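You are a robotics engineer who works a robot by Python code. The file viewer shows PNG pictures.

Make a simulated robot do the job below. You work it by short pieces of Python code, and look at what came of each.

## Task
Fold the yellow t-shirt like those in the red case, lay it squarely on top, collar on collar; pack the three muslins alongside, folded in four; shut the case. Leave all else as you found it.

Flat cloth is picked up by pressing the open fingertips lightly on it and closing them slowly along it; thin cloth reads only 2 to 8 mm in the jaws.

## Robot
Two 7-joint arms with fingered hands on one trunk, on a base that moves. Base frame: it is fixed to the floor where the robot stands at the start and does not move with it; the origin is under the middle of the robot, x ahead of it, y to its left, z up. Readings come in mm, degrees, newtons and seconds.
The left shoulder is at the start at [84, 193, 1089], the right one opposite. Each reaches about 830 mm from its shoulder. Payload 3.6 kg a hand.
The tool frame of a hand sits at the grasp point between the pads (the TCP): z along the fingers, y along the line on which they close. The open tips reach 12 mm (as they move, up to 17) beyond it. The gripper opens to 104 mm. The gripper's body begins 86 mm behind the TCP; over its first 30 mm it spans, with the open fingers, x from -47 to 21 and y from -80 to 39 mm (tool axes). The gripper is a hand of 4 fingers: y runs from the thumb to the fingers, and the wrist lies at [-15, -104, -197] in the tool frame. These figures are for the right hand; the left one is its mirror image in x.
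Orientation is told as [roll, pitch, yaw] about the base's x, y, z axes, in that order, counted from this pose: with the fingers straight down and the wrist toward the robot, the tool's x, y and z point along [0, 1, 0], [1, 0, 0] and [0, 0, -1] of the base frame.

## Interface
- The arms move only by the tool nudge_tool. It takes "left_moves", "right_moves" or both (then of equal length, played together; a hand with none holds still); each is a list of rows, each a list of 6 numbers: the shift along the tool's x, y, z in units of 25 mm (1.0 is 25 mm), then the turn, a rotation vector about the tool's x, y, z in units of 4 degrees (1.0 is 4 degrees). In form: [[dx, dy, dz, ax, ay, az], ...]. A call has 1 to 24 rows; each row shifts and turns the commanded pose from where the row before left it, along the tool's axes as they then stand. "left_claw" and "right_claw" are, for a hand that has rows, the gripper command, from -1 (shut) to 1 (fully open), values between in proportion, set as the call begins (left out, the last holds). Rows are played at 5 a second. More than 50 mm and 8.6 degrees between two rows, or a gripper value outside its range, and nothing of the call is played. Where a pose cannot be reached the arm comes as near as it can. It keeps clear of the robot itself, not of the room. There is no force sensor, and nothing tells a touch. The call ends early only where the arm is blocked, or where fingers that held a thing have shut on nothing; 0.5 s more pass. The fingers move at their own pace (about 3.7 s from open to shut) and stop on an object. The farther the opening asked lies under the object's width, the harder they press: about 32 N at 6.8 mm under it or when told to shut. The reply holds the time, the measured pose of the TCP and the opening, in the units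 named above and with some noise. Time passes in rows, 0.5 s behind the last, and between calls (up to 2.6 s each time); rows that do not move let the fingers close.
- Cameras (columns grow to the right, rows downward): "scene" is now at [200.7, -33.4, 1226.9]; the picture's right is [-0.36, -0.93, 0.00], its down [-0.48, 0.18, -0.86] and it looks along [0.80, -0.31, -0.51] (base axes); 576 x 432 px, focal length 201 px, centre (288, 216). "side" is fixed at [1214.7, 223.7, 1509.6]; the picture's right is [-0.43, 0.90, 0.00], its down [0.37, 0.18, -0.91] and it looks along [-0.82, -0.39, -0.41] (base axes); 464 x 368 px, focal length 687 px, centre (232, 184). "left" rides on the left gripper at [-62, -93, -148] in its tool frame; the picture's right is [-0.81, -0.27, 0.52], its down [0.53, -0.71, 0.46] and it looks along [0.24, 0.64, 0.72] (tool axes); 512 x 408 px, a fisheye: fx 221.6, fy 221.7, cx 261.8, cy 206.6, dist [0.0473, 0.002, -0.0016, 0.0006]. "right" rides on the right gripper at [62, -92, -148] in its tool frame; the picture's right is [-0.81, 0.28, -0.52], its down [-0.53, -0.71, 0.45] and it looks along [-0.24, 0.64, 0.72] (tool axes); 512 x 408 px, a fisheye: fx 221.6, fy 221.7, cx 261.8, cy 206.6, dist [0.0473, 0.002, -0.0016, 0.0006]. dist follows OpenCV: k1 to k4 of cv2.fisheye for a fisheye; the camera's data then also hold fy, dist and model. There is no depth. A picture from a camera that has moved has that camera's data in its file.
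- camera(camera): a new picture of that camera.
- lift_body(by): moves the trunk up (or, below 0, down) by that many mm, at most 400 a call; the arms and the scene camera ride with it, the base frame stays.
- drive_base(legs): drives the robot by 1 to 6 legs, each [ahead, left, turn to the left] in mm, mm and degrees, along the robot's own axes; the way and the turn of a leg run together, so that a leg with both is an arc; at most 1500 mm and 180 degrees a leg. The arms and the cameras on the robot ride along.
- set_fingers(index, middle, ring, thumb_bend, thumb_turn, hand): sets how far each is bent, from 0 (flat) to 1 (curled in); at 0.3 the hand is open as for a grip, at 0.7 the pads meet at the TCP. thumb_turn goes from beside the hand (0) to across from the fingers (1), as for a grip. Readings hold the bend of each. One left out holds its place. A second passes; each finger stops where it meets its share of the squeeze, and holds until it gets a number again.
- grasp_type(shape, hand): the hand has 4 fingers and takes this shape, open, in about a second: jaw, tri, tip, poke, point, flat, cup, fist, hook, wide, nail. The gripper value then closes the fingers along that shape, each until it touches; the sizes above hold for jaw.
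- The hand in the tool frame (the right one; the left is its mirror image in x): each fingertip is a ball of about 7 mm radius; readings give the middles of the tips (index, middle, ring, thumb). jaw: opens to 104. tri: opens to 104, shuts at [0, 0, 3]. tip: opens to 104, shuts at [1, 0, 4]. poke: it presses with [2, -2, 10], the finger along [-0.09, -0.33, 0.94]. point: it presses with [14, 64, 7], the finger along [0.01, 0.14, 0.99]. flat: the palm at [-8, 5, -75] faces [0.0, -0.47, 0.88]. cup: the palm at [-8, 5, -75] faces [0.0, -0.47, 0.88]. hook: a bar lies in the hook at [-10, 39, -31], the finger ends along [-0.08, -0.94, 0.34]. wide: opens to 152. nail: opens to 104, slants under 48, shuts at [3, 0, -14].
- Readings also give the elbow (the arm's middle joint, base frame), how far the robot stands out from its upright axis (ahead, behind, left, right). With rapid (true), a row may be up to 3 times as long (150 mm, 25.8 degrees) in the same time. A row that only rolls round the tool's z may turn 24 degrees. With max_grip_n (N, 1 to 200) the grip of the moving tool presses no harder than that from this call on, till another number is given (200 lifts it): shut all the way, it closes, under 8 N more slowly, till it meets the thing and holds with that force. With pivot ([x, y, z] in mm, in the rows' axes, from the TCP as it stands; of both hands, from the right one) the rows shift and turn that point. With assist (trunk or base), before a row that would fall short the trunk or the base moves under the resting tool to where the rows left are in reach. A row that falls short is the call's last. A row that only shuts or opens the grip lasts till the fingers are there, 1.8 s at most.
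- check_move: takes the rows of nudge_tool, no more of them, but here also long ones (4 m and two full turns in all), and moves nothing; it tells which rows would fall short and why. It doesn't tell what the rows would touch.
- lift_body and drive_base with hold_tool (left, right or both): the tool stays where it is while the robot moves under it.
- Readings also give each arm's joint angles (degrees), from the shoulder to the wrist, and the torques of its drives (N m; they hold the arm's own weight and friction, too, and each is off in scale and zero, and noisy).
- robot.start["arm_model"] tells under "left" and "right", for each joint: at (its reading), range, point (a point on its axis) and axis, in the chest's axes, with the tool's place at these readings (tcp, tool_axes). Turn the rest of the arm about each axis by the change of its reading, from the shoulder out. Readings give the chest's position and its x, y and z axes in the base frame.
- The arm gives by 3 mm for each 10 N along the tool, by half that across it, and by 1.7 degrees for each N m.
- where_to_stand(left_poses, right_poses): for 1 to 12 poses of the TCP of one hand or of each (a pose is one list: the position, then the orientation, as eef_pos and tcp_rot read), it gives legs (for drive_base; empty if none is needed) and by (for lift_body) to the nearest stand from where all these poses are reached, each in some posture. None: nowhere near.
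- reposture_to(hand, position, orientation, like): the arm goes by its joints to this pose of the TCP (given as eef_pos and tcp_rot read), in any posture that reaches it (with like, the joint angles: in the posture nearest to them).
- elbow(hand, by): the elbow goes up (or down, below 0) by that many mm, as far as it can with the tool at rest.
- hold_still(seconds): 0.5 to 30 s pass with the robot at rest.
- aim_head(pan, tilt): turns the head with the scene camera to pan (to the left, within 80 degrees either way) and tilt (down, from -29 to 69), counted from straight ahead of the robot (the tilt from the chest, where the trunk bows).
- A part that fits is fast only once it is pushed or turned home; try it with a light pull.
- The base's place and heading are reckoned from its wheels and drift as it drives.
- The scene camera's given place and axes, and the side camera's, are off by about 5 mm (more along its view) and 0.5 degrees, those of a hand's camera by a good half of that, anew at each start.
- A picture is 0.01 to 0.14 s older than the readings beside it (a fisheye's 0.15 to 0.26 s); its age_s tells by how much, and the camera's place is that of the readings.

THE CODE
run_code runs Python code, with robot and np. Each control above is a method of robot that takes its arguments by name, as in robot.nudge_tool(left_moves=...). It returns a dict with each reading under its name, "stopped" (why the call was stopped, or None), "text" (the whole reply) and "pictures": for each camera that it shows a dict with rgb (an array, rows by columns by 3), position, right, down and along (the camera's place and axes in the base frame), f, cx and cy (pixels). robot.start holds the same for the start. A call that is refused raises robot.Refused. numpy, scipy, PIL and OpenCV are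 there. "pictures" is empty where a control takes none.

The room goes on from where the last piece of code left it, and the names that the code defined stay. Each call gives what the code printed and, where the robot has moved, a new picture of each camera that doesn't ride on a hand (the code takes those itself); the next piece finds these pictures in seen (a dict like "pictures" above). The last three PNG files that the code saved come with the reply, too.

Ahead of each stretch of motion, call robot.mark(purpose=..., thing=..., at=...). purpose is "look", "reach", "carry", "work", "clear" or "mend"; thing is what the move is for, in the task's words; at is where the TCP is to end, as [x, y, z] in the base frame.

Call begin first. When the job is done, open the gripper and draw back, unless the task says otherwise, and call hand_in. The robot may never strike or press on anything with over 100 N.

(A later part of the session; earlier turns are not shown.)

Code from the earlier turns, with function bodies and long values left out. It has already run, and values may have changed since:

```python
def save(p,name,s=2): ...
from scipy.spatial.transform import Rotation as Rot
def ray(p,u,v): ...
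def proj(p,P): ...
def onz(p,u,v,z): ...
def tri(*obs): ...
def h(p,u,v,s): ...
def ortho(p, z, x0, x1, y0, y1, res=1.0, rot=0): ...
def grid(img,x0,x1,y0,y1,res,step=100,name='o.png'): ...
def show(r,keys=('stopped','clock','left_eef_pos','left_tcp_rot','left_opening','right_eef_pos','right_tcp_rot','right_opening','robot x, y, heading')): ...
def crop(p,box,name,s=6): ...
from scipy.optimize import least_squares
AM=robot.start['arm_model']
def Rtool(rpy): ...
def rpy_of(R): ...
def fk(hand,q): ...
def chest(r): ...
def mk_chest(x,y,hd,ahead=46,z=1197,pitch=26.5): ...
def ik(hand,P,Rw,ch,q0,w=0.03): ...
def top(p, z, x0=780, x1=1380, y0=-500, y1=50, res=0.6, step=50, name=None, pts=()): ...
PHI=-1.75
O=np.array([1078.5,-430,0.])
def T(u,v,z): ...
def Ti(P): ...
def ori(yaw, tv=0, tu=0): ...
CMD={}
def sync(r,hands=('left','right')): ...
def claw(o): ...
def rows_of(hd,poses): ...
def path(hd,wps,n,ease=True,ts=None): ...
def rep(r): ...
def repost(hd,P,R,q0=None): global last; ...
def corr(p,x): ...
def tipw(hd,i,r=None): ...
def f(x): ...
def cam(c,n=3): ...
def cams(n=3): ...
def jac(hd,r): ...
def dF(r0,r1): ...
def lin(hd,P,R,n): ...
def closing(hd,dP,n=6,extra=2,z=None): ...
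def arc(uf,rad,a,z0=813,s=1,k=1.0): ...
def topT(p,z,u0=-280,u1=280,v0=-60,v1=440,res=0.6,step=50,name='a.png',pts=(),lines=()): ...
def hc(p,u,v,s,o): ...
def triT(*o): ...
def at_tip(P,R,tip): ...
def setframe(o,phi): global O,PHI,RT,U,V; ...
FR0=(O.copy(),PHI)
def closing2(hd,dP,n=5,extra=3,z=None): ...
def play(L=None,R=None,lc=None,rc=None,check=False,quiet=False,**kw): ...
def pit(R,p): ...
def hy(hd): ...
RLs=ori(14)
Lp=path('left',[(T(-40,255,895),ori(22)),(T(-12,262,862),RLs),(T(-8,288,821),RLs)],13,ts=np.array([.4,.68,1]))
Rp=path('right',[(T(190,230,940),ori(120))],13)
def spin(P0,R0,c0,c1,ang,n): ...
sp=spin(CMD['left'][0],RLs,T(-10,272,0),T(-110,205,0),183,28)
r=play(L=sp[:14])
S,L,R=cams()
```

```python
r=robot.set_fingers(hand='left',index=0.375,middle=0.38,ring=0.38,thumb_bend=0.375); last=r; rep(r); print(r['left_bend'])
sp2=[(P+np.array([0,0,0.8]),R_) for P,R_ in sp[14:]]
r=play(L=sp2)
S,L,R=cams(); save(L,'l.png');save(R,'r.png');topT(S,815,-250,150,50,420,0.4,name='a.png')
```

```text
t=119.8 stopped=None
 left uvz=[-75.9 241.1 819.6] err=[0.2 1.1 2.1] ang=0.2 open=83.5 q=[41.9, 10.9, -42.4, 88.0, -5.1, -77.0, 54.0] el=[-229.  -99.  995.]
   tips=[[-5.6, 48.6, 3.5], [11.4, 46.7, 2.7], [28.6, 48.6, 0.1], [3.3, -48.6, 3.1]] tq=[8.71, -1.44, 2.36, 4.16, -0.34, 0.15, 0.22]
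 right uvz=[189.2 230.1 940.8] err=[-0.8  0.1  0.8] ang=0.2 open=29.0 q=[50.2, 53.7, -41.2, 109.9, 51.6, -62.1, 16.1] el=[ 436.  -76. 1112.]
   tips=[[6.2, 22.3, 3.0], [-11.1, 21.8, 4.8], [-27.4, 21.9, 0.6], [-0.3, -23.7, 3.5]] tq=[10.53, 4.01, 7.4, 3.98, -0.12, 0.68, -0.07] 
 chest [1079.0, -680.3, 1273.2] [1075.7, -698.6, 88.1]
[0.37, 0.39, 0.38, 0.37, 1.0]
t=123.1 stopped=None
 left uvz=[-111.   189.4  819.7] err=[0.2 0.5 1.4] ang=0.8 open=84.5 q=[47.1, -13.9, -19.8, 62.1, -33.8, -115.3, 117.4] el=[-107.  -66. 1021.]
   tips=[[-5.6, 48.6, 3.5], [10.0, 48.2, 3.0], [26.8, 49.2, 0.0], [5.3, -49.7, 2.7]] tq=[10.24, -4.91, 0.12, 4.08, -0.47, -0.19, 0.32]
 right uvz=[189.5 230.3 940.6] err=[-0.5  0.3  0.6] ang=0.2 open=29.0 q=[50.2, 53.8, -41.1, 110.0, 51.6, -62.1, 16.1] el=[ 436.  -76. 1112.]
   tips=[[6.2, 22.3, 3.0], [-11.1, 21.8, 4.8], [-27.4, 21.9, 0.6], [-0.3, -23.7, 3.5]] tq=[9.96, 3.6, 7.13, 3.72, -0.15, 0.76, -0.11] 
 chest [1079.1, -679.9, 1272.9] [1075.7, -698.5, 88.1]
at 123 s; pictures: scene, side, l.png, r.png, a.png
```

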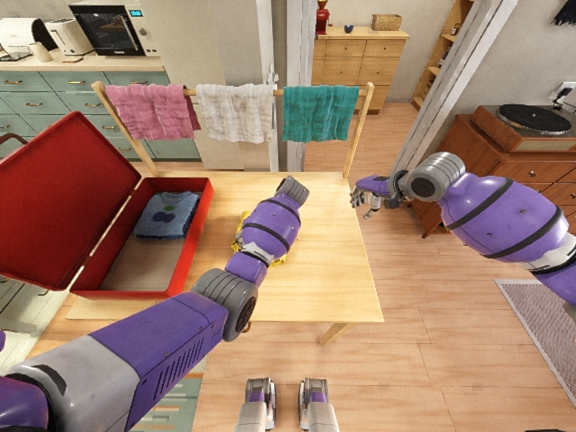

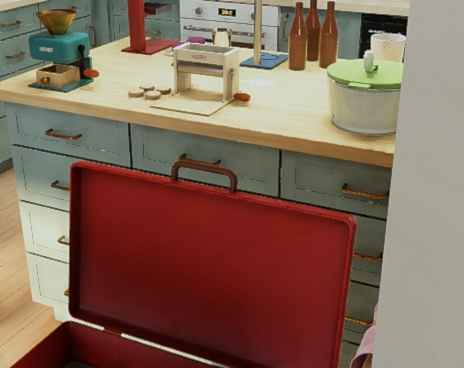

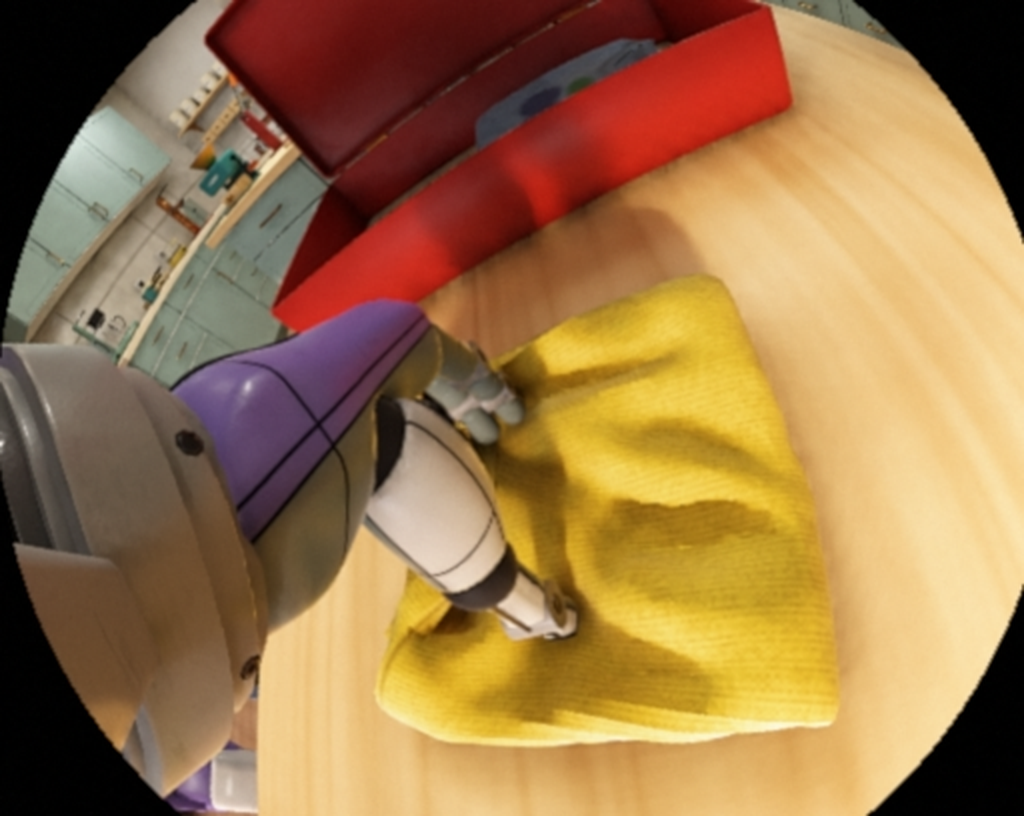

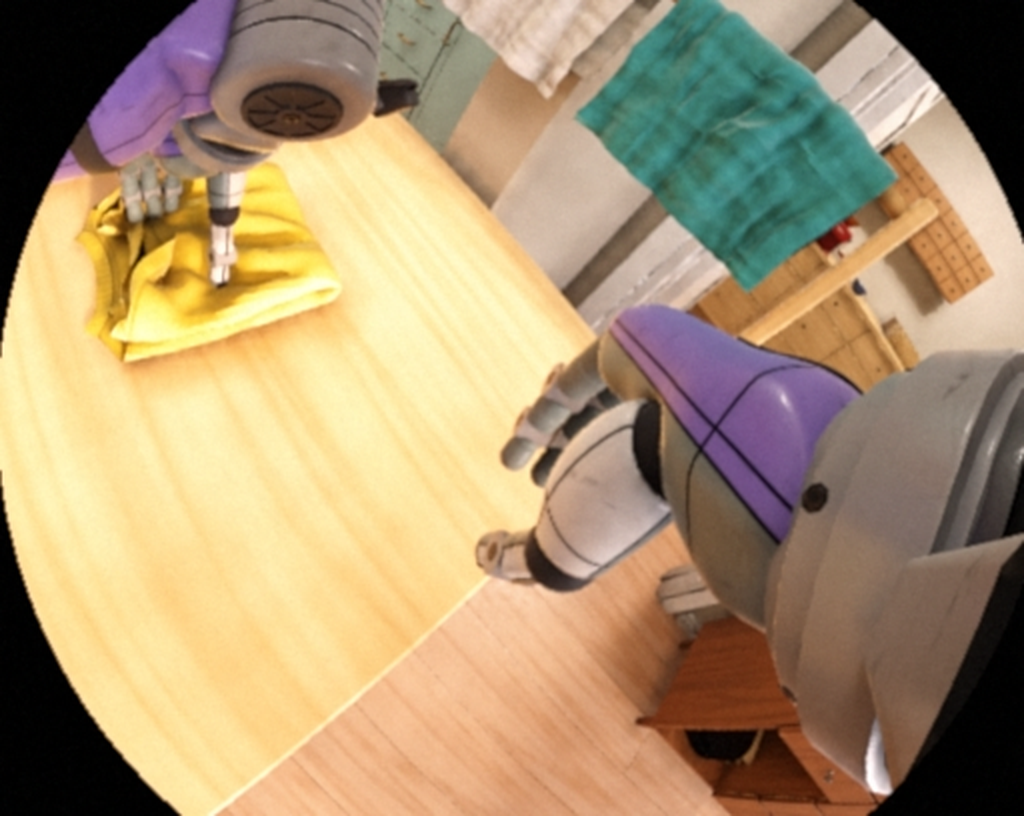

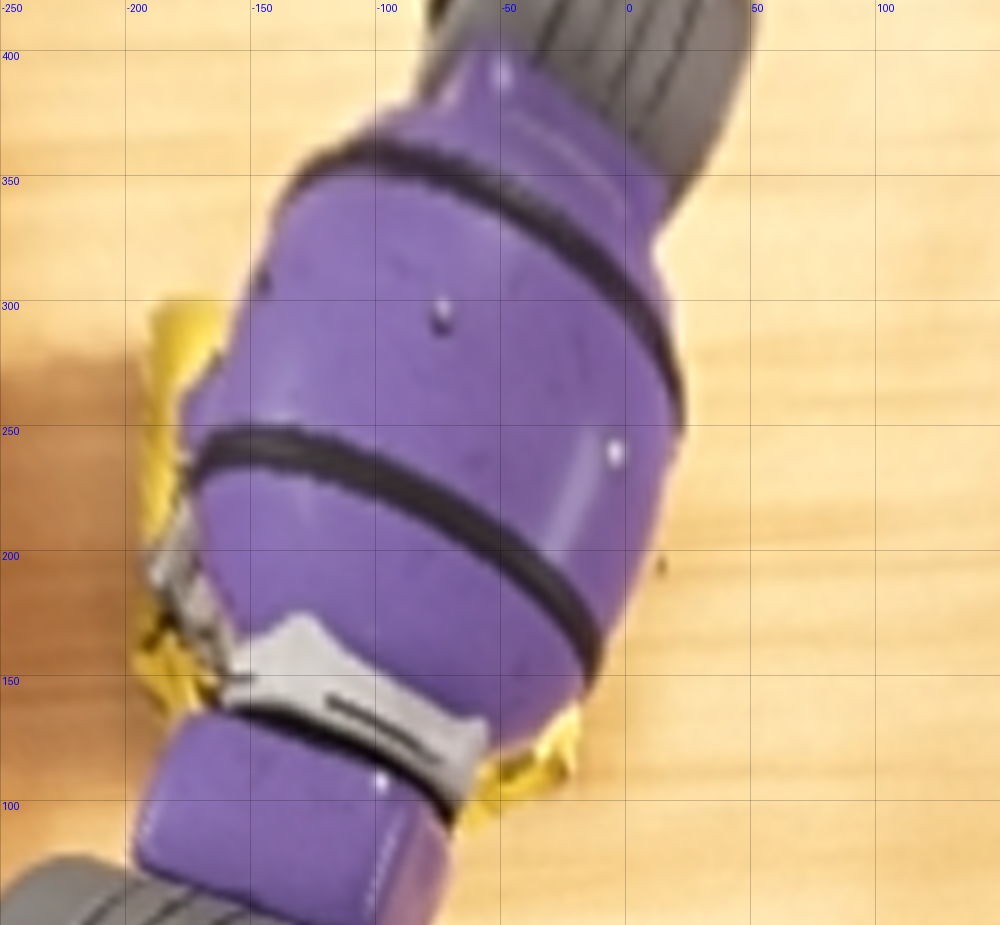

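```python
print(last['chest axes'])
FR1=(O.copy(),PHI); setframe(*FR0)
def segd(p,a,b):
    t=np.clip((p-a)@(b-a)/((b-a)@(b-a)),0,1); return np.linalg.norm(p-a-t*(b-a))
LID=[np.array([x+0.031*(y+410),y,z]) for y in np.linspace(-415,10,18) for x,z in((535,885),(520,960),(503,1040),(486,1122))]+[np.array([478,y,1150.]) for y in(-250,-200,-150)]
def armpts(hd,q,ch):
    p,R_,pts=fk(hd,q); return [ch[1]@x+ch[0] for x in(pts[1],pts[3],pts[5],p)]
def lidclear(hd,q,ch):
    A=armpts(hd,q,ch); return round(min(segd(p,A[i],A[i+1]) for p in LID for i in range(3)))
for xb,yb,ah,z,pt in((880,-660,19,1272,17.5),(880,-660,47,1197,26.5),(860,-650,19,1272,17.5)):
    ch=mk_chest(xb,yb,88.1,ah,z,pt); print('base',xb,yb,z)
    for nm,hd,P,o in[('pick','left',[950,-145,822],ori(70,tu=-12)),('pick','right',[1060,-150,822],ori(110,tu=-12)),
        ('high','left',[760,-120,1070],ori(70,tu=15)),('high','right',[870,-120,1070],ori(110,tu=15)),
        ('start','left',[617,-40,1010],ori(70,tu=20)),('start','right',[727,-43,1010],ori(110,tu=20)),
        ('end','left',[612,-195,868],ori(70,tu=25)),('end','right',[722,-198,868],ori(110,tu=25))]:
        q,e,a,el=ik(hd,P,o,ch,np.array([60,25,-50,80,30,-60,30.])); print(nm,hd,q,round(e,1),el,lidclear(hd,q,ch))
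```

```text
[[0.0294, 0.9558, -0.2927], [-0.9995, 0.0308, 0.0001], [0.0091, 0.2925, 0.9562]]
base 880 -660 1272
pick left [ 63.5   7.9 -63.   69.9  32.1 -65.8  35.4] 0.0 [ 679.6 -381.1 1058.3] 177
pick right [ 55.8  35.9 -52.   83.4  47.4 -61.1  16.7] 0.0 [1244.2 -454.9 1068.3] 521
high left [ 68.4  46.2 -47.  118.4  37.6 -73.3  35. ] 0.0 [ 485.  -416.6 1135.3] 13
high right [ 77.6  19.8 -60.4 108.1  23.9 -84.6  46.1] 0.0 [1164.7 -362.2 1127.8] 358
start left [ 59.6  54.4 -40.7  93.9  50.3 -43.6   9.1] 0.0 [ 451.4 -459.  1134.4] 21
start right [ 80.4  -6.9 -69.3  66.3   9.8 -64.4  50.1] 0.0 [1018.6 -348.8 1135.6] 202
end left [  6.7  55.4 -17.2 111.6  12.8 -22.9  29.4] 0.0 [ 436.9 -614.3 1079.6] 29
end right [ 48.2  -2.  -74.5  86.  -26.6 -68.9  60.5] 0.0 [1040.4 -461.8 1002.6] 181
base 880 -660 1197
pick left [ 76.2  13.  -63.2  87.8  35.3 -79.2  42.7] 0.0 [ 653.2 -342.4  997.9] 136
pick right [ 67.2  43.2 -50.2 100.2  50.5 -71.5  24.5] 0.0 [1277.7 -435.6 1016.4] 521
high left [ 88.9  48.6 -46.5 124.1  47.9 -82.8  38.5] 0.0 [ 476.7 -375.2 1103. ] 11
high right [100.   21.4 -62.5 113.6  35.8 -92.6  52.6] 0.0 [1174.  -313.2 1116.1] 358
start left [ 70.2  58.1 -32.7 103.9  54.2 -55.7  10.8] 0.0 [ 437.9 -439.5 1076.2] 10
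start right [ 95.6  -5.1 -67.4  77.8  15.7 -76.8  49.7] 0.0 [1029.9 -307.8 1088.4] 202
end left [  3.8  54.6   3.2 127.3  28.1 -34.8  16.4] 0.1 [ 433.2 -622.6 1011.2] 41
end right [ 57.6  -2.8 -71.9 101.  -23.9 -82.2  51. ] 0.0 [1037.3 -432.2  927. ] 181
base 860 -650 1272
pick left [ 63.5   5.7 -64.4  69.8  30.6 -66.4  38. ] 0.0 [ 671.8 -371.6 1057.5] 168
pick right [ 54.2  39.3 -51.2  85.6  49.1 -60.2  15.6] 0.0 [1239.4 -456.9 1071.9] 521
high left [ 69.2  44.  -48.9 120.4  35.3 -76.2  38. ] 0.0 [ 474.8 -399.  1132.2] 15
high right [ 76.4  23.6 -59.4 112.3  25.  -85.1  46.1] 0.0 [1164.3 -360.8 1125.7] 358
start left [ 58.8  54.  -41.3  98.   45.8 -45.4  14.4] 0.0 [ 432.6 -449.9 1131.2] 23
start right [ 77.9  -2.8 -67.6  73.8   8.8 -67.3  49. ] 0.0 [1020.8 -341.9 1122.1] 202
end left [  5.3  52.5 -16.7 114.8   9.5 -26.1  29.7] 0.0 [ 426.  -611.9 1068. ] 28
end right [ 45.2   1.5 -72.8  91.5 -27.7 -69.3  58.2] 0.0 [1039.  -464.8  993.2] 181
at 123 s; pictures: none, as the robot has not moved
```

```python
def swivels(hd,P,Rw,ch,q0,j2s):
    out=[]
    cp,cR=ch; Pt=cR.T@(np.array(P)-cp); Rt=cR.T@Rw; rg=np.array(AM[hd]['range']); q=np.array(q0,float)
    for j2 in j2s:
        def f(x):
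            p,R_,_=fk(hd,x); return np.r_[p-Pt,np.degrees(Rot.from_matrix(R_@Rt.T).as_rotvec())*3,(x[1]-j2)*.5,0.01*(x-q)]
        s=least_squares(f,np.clip(q,rg[:,0]+1,rg[:,1]-1),bounds=(rg[:,0],rg[:,1]),max_nfev=50); q=s.x
        out.append((q.round(0),round(np.linalg.norm(s.fun[:6]),1),armpts(hd,q,ch)[1].round(0),lidclear(hd,q,ch)))
    return out
for xb,yb in((950,-660),(980,-640)):
    ch=mk_chest(xb,yb,88.1,19,1272,17.0); print('base',xb,yb)
    for nm,hd,P,o in[('high','left',[760,-120,1070],ori(72,tu=15)),('start','left',[617,-40,1010],ori(72,tu=20)),('end','left',[612,-195,868],ori(72,tu=25))]:
        for x in swivels(hd,P,o,ch,[60,25,-30,80,30,-60,30.],[45,35,25,15]): print(nm,*x)
    for nm,hd,P,o in[('start','right',[727,-43,1010],ori(112,tu=20)),('end','right',[722,-198,868],ori(112,tu=25)),('endv','right',[722,-198,862],ori(112,tu=0)),('collar','right',[722,-60,862],ori(112,tu=10))]:
        q,e,a,el=ik(hd,P,o,ch,np.array([60,25,-50,80,30,-60,30.])); print(nm,hd,q,round(e,1),el)
```

```text
base 950 -660
high [ 51.  45. -23. 118.  40. -76.  19.] 0.0 [ 551. -457. 1093.] 83
high [ 47.  35. -13. 118.  36. -83.  10.] 0.0 [ 590. -455. 1057.] 97
high [ 45.  25.  -5. 118.  31. -89.   1.] 0.0 [ 635. -451. 1030.] 137
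high [ 45.  15.   2. 118.  25. -94.  -8.] 0.0 [ 683. -445. 1014.] 174
start [ 46.  45. -11.  87.  54. -54. -15.] 0.0 [ 547. -473. 1085.] 67
start [ 45.  35.   1.  87.  48. -62. -23.] 0.0 [ 584. -463. 1055.] 81
start [ 47.  25.  12.  87.  41. -70. -31.] 0.0 [ 627. -448. 1036.] 82
start [ 50.  15.  22.  87.  33. -76. -40.] 0.0 [ 673. -428. 1030.] 82
end [ -1.  45.   5. 105.  54. -25. -20.] 0.0 [ 535. -648. 1049.] 52
end [  1.  35.  12. 105.  58. -34. -33.] 0.0 [ 574. -652. 1016.] 52
end [  4.  25.  19. 105.  57. -43. -42.] 0.0 [ 617. -646.  988.] 52
end [  9.  15.  27. 105.  55. -53. -51.] 0.0 [ 665. -630.  968.] 52
start right [ 85.7 -20.6 -74.7  45.8  13.3 -56.8  52.4] 0.1 [1016.6 -358.2 1170.9]
end right [ 53.5 -13.8 -80.5  70.2 -24.3 -67.7  65.9] 0.0 [1047.7 -444.9 1030.9]
endv right [ 65.4 -15.7 -77.   62.8  13.3 -68.4  56.9] 0.1 [1039.4 -401.4 1076.8]
collar right [ 78.1 -23.  -89.6  29.6  22.  -37.5  59.1] 17.4 [1003.1 -381.9 1133. ]
base 980 -640
high [ 43.  45. -12. 121.  43. -78.  14.] 0.0 [ 577. -463. 1077.] 96
high [ 41.  35.  -4. 121.  39. -85.   5.] 0.0 [ 616. -457. 1044.] 121
high [ 41.  25.   3. 121.  34. -91.  -3.] 0.0 [ 661. -449. 1021.] 157
high [ 42.  15.   9. 121.  28. -97. -13.] 0.0 [ 709. -438. 1007.] 196
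start [ 41.  45.  -2.  89.  57. -56. -21.] 0.0 [ 573. -471. 1076.] 79
start [ 42.  35.   8.  89.  51. -65. -28.] 0.0 [ 611. -457. 1049.] 82
start [ 45.  25.  18.  89.  43. -73. -36.] 0.0 [ 654. -437. 1032.] 82
start [ 49.  15.  29.  89.  34. -80. -45.] 0.0 [ 700. -412. 1028.] 82
end [ -6.  45.  11. 104.  67. -25. -33.] 0.0 [ 562. -648. 1056.] 52
end [ -3.  35.  18. 104.  67. -35. -42.] 0.0 [ 601. -649. 1021.] 52
end [  2.  25.  25. 104.  64. -46. -49.] 0.0 [ 644. -639.  992.] 52
end [  7.  15.  33. 104.  60. -57. -56.] 0.0 [ 692. -618.  969.] 52
start right [ 91.8 -23.  -88.9  45.4  22.9 -56.1  62.8] 2.8 [1033.9 -337.1 1194.5]
end right [ 53.1 -19.1 -83.1  65.3 -25.4 -69.   68.4] 0.1 [1050.2 -433.2 1037.5]
endv right [ 65.2 -20.8 -79.3  58.6  12.2 -68.6  59.7] 0.1 [1043.4 -390.4 1082.5]
collar right [ 76.7 -23.  -89.8  34.6  17.8 -40.1  63.6] 23.6 [1033.  -365.3 1127. ]
at 123 s; pictures: none, as the robot has not moved
```

```python
def simarm(hd,q0,poses,ch,sub=2):
    cp,cR=ch; q=np.array(q0,float); rg=np.array(AM[hd]['range']); out=[]
    for P,Rw in poses:
        Pt=cR.T@(np.array(P)-cp); Rt=cR.T@Rw
        for it in range(6):
            p,R_,pts=fk(hd,q)
            e=np.r_[(Pt-p)/1000,Rot.from_matrix(Rt@R_.T).as_rotvec()*0.3]
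            if np.linalg.norm(e)<2e-4: break
            J=np.zeros((6,7))
            for i in range(7):
                p2,R2_,_=fk(hd,q+np.eye(7)[i]*.1); J[:,i]=np.r_[(p2-p)/1000,Rot.from_matrix(R2_@R_.T).as_rotvec()*.3]/np.radians(.1)
            dq=np.degrees(J.T@np.linalg.solve(J@J.T+1e-5*np.eye(6),e))
            lim=((q+dq<rg[:,0])|(q+dq>rg[:,1]))
            if lim.any():
                J[:,lim]=0; dq=np.degrees(J.T@np.linalg.solve(J@J.T+1e-5*np.eye(6),e))
            q=np.clip(q+np.clip(dq,-15,15),rg[:,0],rg[:,1])
        out.append((q.copy(),np.linalg.norm(fk(hd,q)[0]-Pt)))
    return out
def dense(hd,q0,ch,wps,n=6):
    p,R_,_=fk(hd,q0); sv=CMD[hd]; CMD[hd]=(ch[1]@p+ch[0],ch[1]@R_); out=[]
    for w in wps:
        out+=path(hd,[w],n,ease=False); CMD[hd]=(np.array(w[0],float),w[1])
    CMD[hd]=sv; return out
setframe(*FR1); ch=chest(last)
q0=[32.0,29.1,-42.7,130.2,21.2,-89.1,30.5]
print(simarm('left',q0,dense('left',q0,ch,wl_ if False else [(T(-62,175,946),ori(68,tu=-15)),(T(-68,308,858),ori(68,tu=-26))]),ch)[-1],'real [75.7 0.1 -37.3 32.2 42.3 -73.4 -6.1]')
q0=[67.5,3.4,-44.3,40.1,68.9,-63.2,-66.9]
o=simarm('left',q0,sp,ch); print(o[13],o[-1],'real [42,11,-42.5,88,-4.8,-77,53.6] [47,-14,-20,62,-34,-115,117]')
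qL0=np.array(last['left_joint angles']);qR0=np.array(last['right_joint angles'])
setframe(*FR0)
for xb,yb,hdg in((930,-660,88),(950,-660,105),(950,-680,112),(990,-650,115),(1020,-640,120)):
    c2=mk_chest(xb,yb,hdg,19,1272,17.0); print('base',xb,yb,hdg)
    for hd,q0,dx,yw in(('left',[55,10,-40,75,20,-65,20],0,70),('right',[55,30,-48,85,40,-62,20],110,110)):
        q1=ik(hd,[950+dx,-145,900],ori(yw),c2,np.array(q0,float),w=0.3)[0]
        W=[([950+dx,-145,822],ori(yw,tu=-12)),([940+dx,-200,1060],ori(yw,tu=10)),([760+dx,-120,1070],ori(yw,tu=15)),([617+dx,-40,1010],ori(yw,tu=20)),([612+dx,-195,868],ori(yw,tu=25))]
        o=simarm(hd,q1,dense(hd,q1,c2,W,4),c2)
        print(hd,'minclear',[lidclear(hd,x[0],c2) for x in o[11::2]],'err',round(max(x[1] for x in o),1),o[3][0].round(0),o[15][0].round(0),o[-1][0].round(0))
```

```text
(array([ 76. ,  -0.1, -38.1,  31.1,  42.8, -73.1,  -6.1]), np.float64(0.03984027035531697)) real [75.7 0.1 -37.3 32.2 42.3 -73.4 -6.1]
(array([ 38.3,   6.9, -35.9,  88. ,  -9.3, -76.2,  48.4]), np.float64(0.003829658500516854)) (array([  46.1,  -17.1,  -14.2,   61.7,  -40.6, -112.9,  115.3]), np.float64(0.0006464965494440105)) real [42,11,-42.5,88,-4.8,-77,53.6] [47,-14,-20,62,-34,-115,117]
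base 930 -660 88
left minclear [75, 71, 59, 46, 50] err 0.1 [ 51.   8. -42.  77.  23. -72.  21.] [ 47.  43. -11.  89.  53. -55. -15.] [ -0.  45.   2. 107.  50. -26. -17.]
right minclear [358, 280, 202, 188, 181] err 0.2 [ 55.  28. -50.  82.  41. -65.  19.] [ 80. -19. -64.  51.   4. -60.  47.] [ 55. -10. -82.  74. -23. -70.  69.]
base 950 -660 105
left minclear [123, 112, 79, 64, 50] err 0.1 [ 59.  -8. -51.  59.  26. -66.  11.] [ 66.  24. -26.  69.  54. -54. -28.] [ 27.  38. -20.  94.  59. -33. -32.]
right minclear [358, 280, 202, 188, 181] err 0.1 [ 41.  46. -40.  97.  40. -63.  32.] [ 76.   0. -59.  69.   2. -72.  52.] [ 54.   1. -75.  83. -24. -79.  72.]
base 950 -680 112
left minclear [152, 130, 80, 65, 50] err 0.1 [ 66. -21. -51.  35.  29. -57.   2.] [ 76.  11. -31.  50.  57. -50. -37.] [ 39.  29. -27.  85.  60. -36. -39.]
right minclear [358, 280, 202, 188, 181] err 0.1 [ 36.  54. -37.  97.  43. -59.  36.] [ 75.   9. -56.  72.   2. -73.  52.] [ 54.   8. -70.  85. -23. -80.  72.]
base 990 -650 115
left minclear [165, 145, 80, 65, 50] err 0.2 [ 60. -13. -54.  53.  30. -64.   4.] [ 75.  13. -29.  52.  60. -53. -42.] [ 38.  30. -24.  83.  69. -39. -49.]
right minclear [358, 280, 202, 188, 181] err 30.0 [ 30.  53. -34. 105.  36. -63.  45.] [ 95.  13. -91.  73.  23. -73.  79.] [  78.    4. -104.   82.    3.  -89.  101.]
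base 1020 -640 120
left minclear [190, 159, 79, 65, 50] err 0.1 [ 60. -14. -55.  53.  32. -64.  -1.] [ 81.   7. -29.  38.  66. -52. -53.] [ 43.  25. -23.  75.  74. -43. -59.]
right minclear [358, 280, 202, 188, 181] err 63.2 [ 24.  54. -30. 109.  33. -65.  51.] [ 111.   10. -116.   74.   40.  -67.   96.] [  94.   -3. -125.   79.   25.  -86.  120.]
at 123 s; pictures: none, as the robot has not moved
```

```python
sync(last)
robot.mark(purpose='reach',thing='folded yellow t-shirt, its fold',at=[1060,-150,822])
P,R_=CMD['left']
Lp=path('left',[(P+[0,0,45],ori(186)),([1090,-245,915],ori(120)),([1208,-235,925],ori(55))],22,ts=np.array([.14,.57,1]))
Rp=path('right',[([1322,-272,925],ori(95))],22)
txt=robot.check_move(left_moves=rows_of('left',Lp),right_moves=rows_of('right',Rp))['text']; print(txt[:200])
if txt.startswith('every row'):
    r=play(L=Lp,R=Rp,lc=45,rc=45)
    S4,L4,R4=cams(); top(S4,815,520,1120,-450,50,0.6,name='a.png')
    r=robot.drive_base(legs=[[53,121,16.9]]); last=r; sync(r); rep(r)
    S,L,R=cams(); save(L,'l.png');top(S,815,520,1120,-450,50,0.6,name='b.png')
```

```text
every row is in reach
left fingertips at the last pose, as now bent (base frame): [[1241.0, -197.0, 918.0], [1228.0, -189.0, 920.0], [1215.0, -178.0, 923.0], [1174.0, -271.0, 919.0]]
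right fingertips 
Traceback (most recent call last):
  File "code58", line 9, in <module>
    r=play(L=Lp,R=Rp,lc=45,rc=45)
  File "code42", line 4, in play
    r=_play(L,R,lc,rc,check,quiet,**kw)
  File "code13", line 46, in play
    r=robot.nudge_tool(**a,**kw); last=r
Refused: row 10 steps farther than a row can; nothing moved
at 123 s; pictures: scene, side
```

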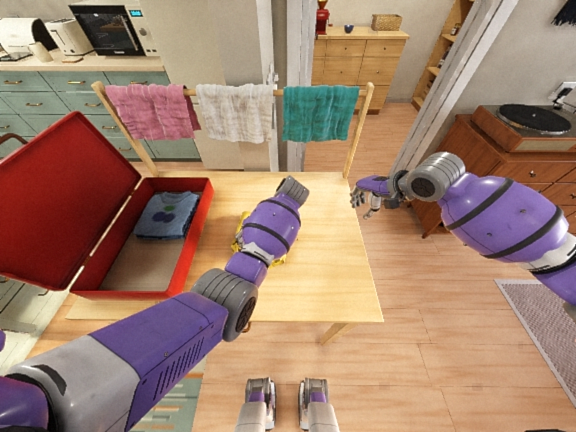

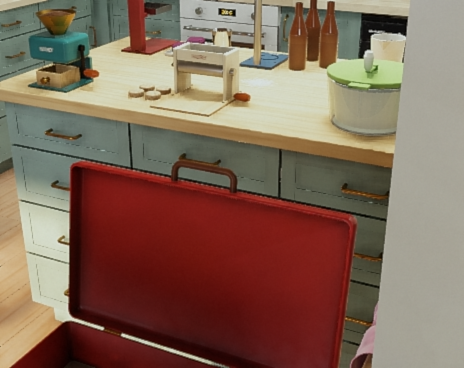

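```python
r=play(L=path('left',[(P+[3,0,50],ori(180))],3),quiet=True)
Lp=path('left',[([1090,-245,915],ori(118)),([1208,-235,925],ori(55))],19,ts=np.array([.5,1]))
Rp=path('right',[([1322,-272,925],ori(95))],19)
def maxstep(hd,poses):
    a=np.array(rows_of(hd,poses)); return np.linalg.norm(a[:,:3],axis=1).max()*25,np.linalg.norm(a[:,3:],axis=1).max()*4
print(maxstep('left',Lp))
r=play(L=Lp,R=Rp,lc=45,rc=45)
S4,L4,R4=cams(); top(S4,815,520,1120,-450,50,0.6,name='a.png')
r=robot.drive_base(legs=[[53,121,16.9]]); last=r; sync(r); rep(r)
S,L,R=cams(); save(L,'l.png');top(S,815,520,1120,-450,50,0.6,name='b.png')
```

```text
(np.float64(14.329085309432434), np.float64(8.265757537353691))
t=128.5 stopped=None
 left uvz=[123.3 200.2 923.1] err=[-0.1  1.3 -1.9] ang=0.8 open=45.2 q=[53.5, 2.4, -52.0, 94.9, 16.9, -80.1, 23.0] el=[-175.  -30. 1026.]
   tips=[[-6.3, 29.4, 4.4], [11.1, 29.2, 3.6], [27.0, 30.0, -0.2], [0.6, -30.1, 2.9]] tq=[11.35, -4.61, 3.96, 6.12, -0.4, 0.74, 0.32]
 right uvz=[238.2 165.5 924.7] err=[-0.4  0.1 -0.3] ang=0.2 open=43.6 q=[36.7, 58.8, -36.7, 124.4, 32.2, -69.0, 46.6] el=[ 458. -149. 1108.]
   tips=[[6.7, 29.3, 4.2], [-11.6, 28.8, 3.2], [-28.1, 30.0, 0.2], [0.1, -29.6, 2.8]] tq=[7.63, 5.17, 6.61, 4.54, -0.69, 0.59, -0.03] 
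 chest [1079.0, -679.5, 1272.5] [1075.7, -698.6, 88.1]
t=130.7 stopped=None
 left uvz=[-140.   248.4  922.5] err=[0. 0. 0.] ang=0.0 open=45.2 q=[53.5, 2.4, -52.0, 94.8, 16.9, -80.0, 23.1] el=[-361.  -57. 1026.]
   tips=[[-6.3, 29.4, 4.4], [11.1, 29.2, 3.6], [27.0, 30.0, -0.2], [0.6, -30.1, 2.9]] tq=[12.03, -4.61, 3.86, 5.61, -0.45, 0.67, 0.23]
 right uvz=[-19.7 247.  924.7] err=[0. 0. 0.] ang=0.0 open=43.6 q=[36.6, 59.0, -36.5, 124.2, 32.7, -68.7, 46.5] el=[ 281.    8. 1109.]
   tips=[[6.7, 29.3, 4.2], [-11.6, 28.8, 3.2], [-28.1, 30.0, 0.2], [0.1, -29.6, 2.8]] tq=[7.66, 5.2, 6.93, 4.41, -0.51, 0.6, -0.07] 
 chest [948.9, -642.1, 1272.5] [951.7, -659.2, 104.3]
at 131 s; pictures: scene, side, a.png, l.png, b.png
```

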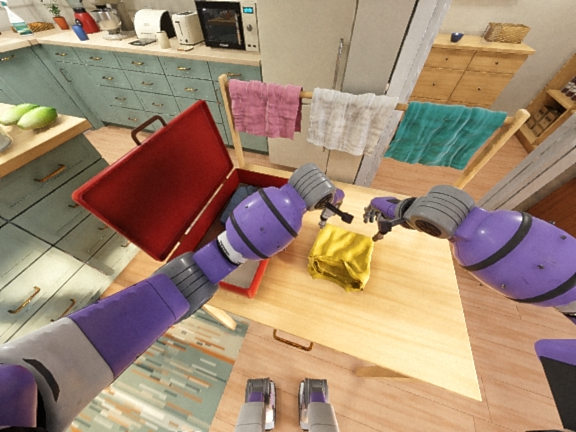

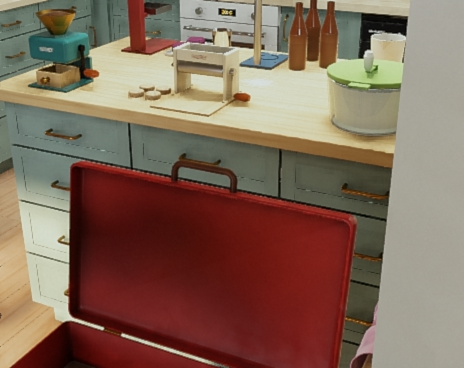

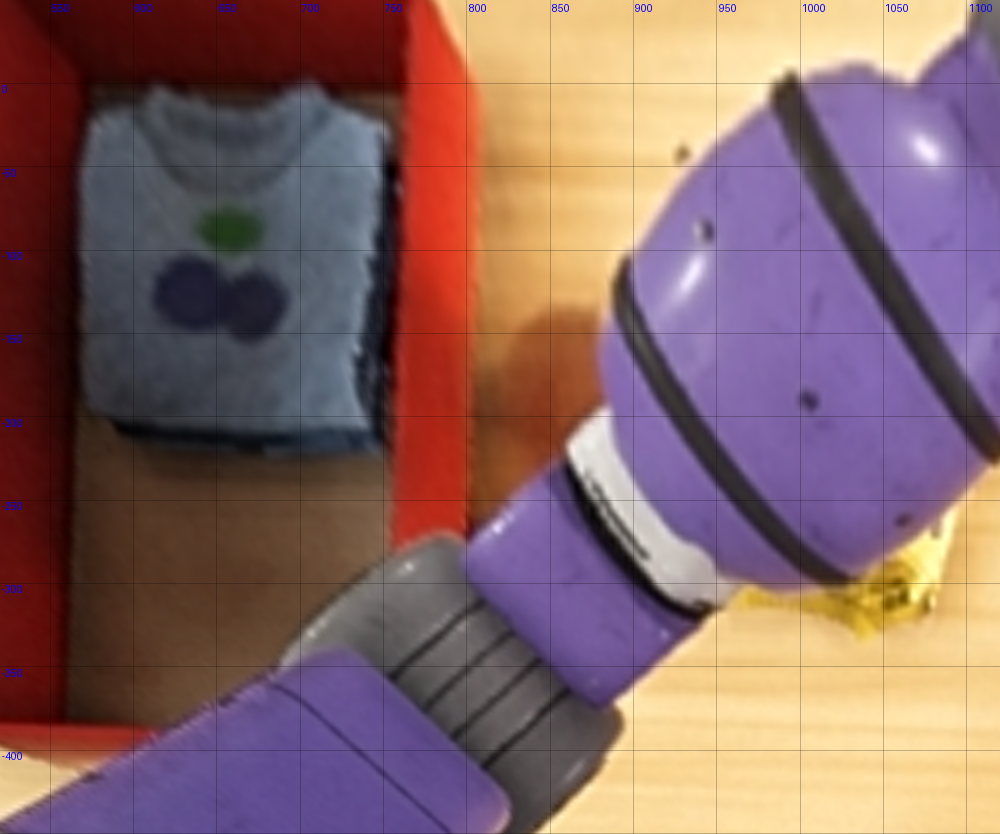

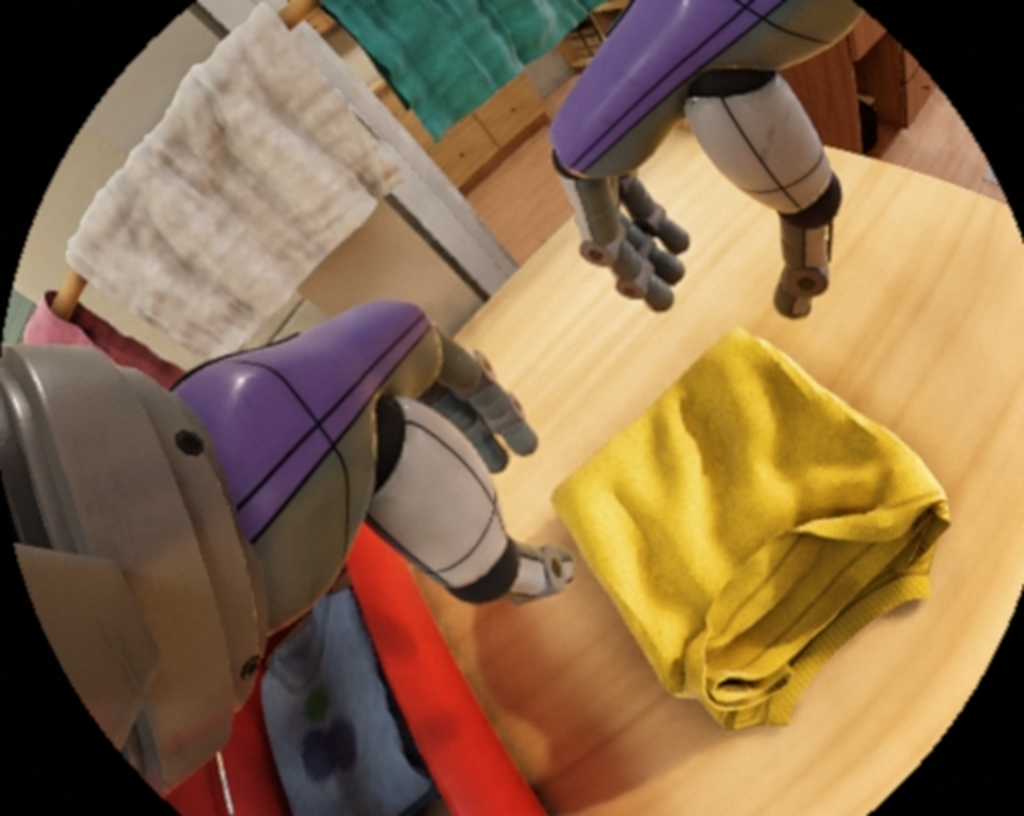

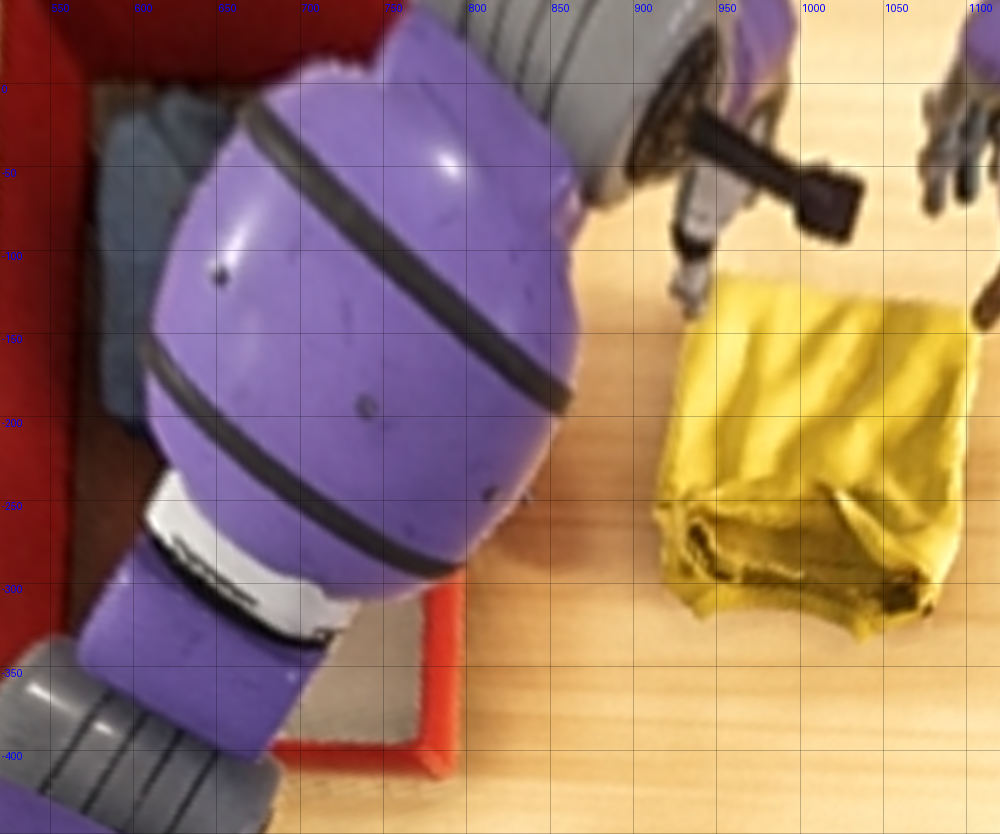

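```python
save(R,'r.png');crop(L,(265,150,490,380),'l.png',5);top(S,802,480,1400,-520,150,0.9,name='b.png')
```

```text
at 131 s; pictures: r.png, l.png, b.png
```

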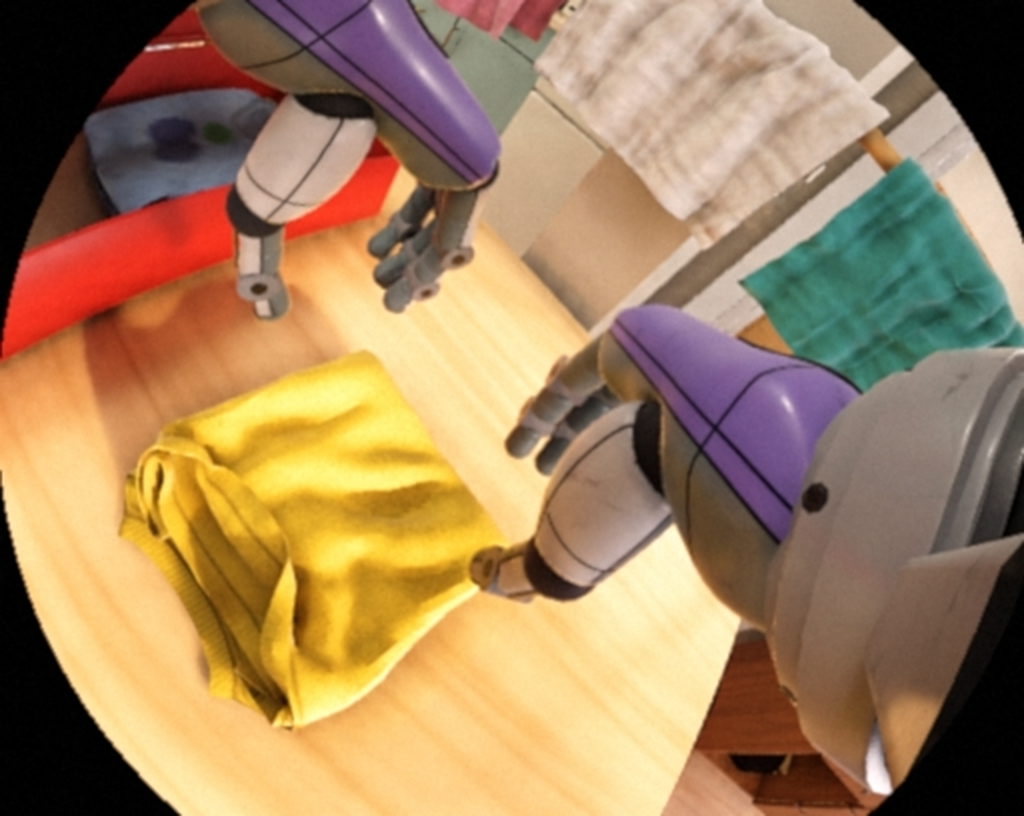

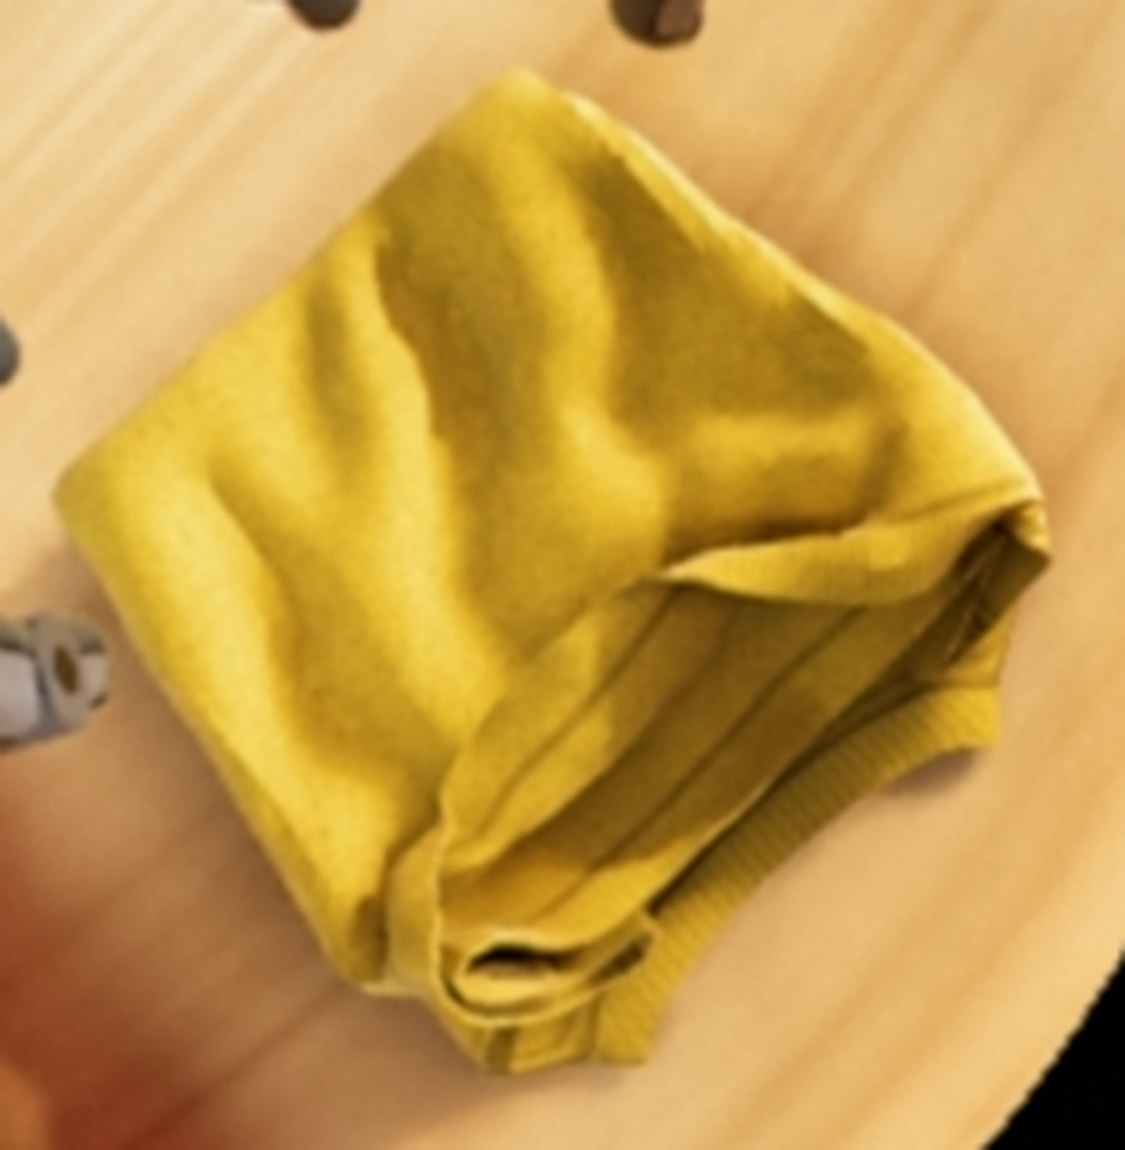

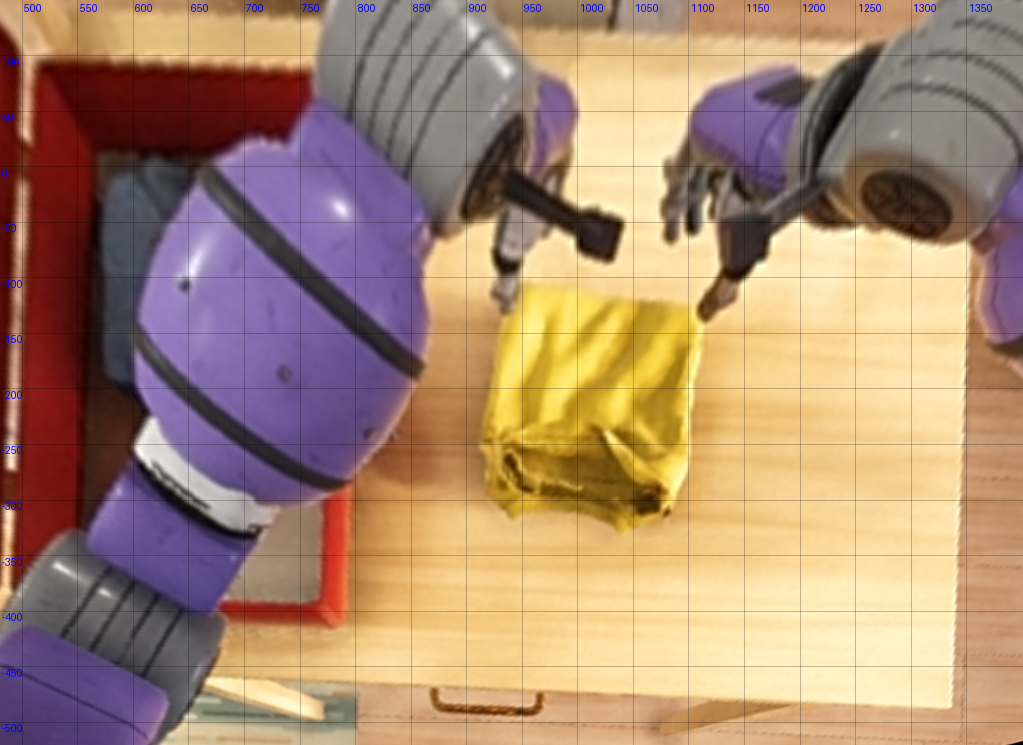

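```python
print('foldL',tri(h(L,553,497,2),h(R,368,352,2)))
print('foldR',tri(h(L,738,328,2),(S,376,237)))
print('neckL',tri(h(L,790,725,2),h(R,120,535,2)));print('neckR',tri(h(L,930,598,2),h(R,212,695,2)))
print('hem peak',tri(h(L,795,531,2),h(R,290,556,2)))
print('green',tri(h(L,316,703,2),h(R,216,132,2)))
top(L,820,880,1150,-360,-80,0.3,step=20,name='a.png');top(R,820,880,1150,-360,-80,0.3,step=20,name='b.png');top(S4,838,540,820,-260,30,0.3,step=20,name='c.png')
```

```text
foldL (array([ 940.9, -125.7,  830.5]), [0.7, 0.7])
foldR (array([1111.4, -138.6,  819.6]), [3.6, 1.5])
neckL (array([ 943.5, -316.1,  810.8]), [1.0, 1.0])
neckR (array([1038.9, -331.3,  801.5]), [0.7, 0.7])
hem peak (array([1015. , -252. ,  840.5]), [1.7, 1.6])
green (array([ 708. , -124.9,  861. ]), [0.4, 0.4])
at 131 s; pictures: a.png, b.png, c.png
```

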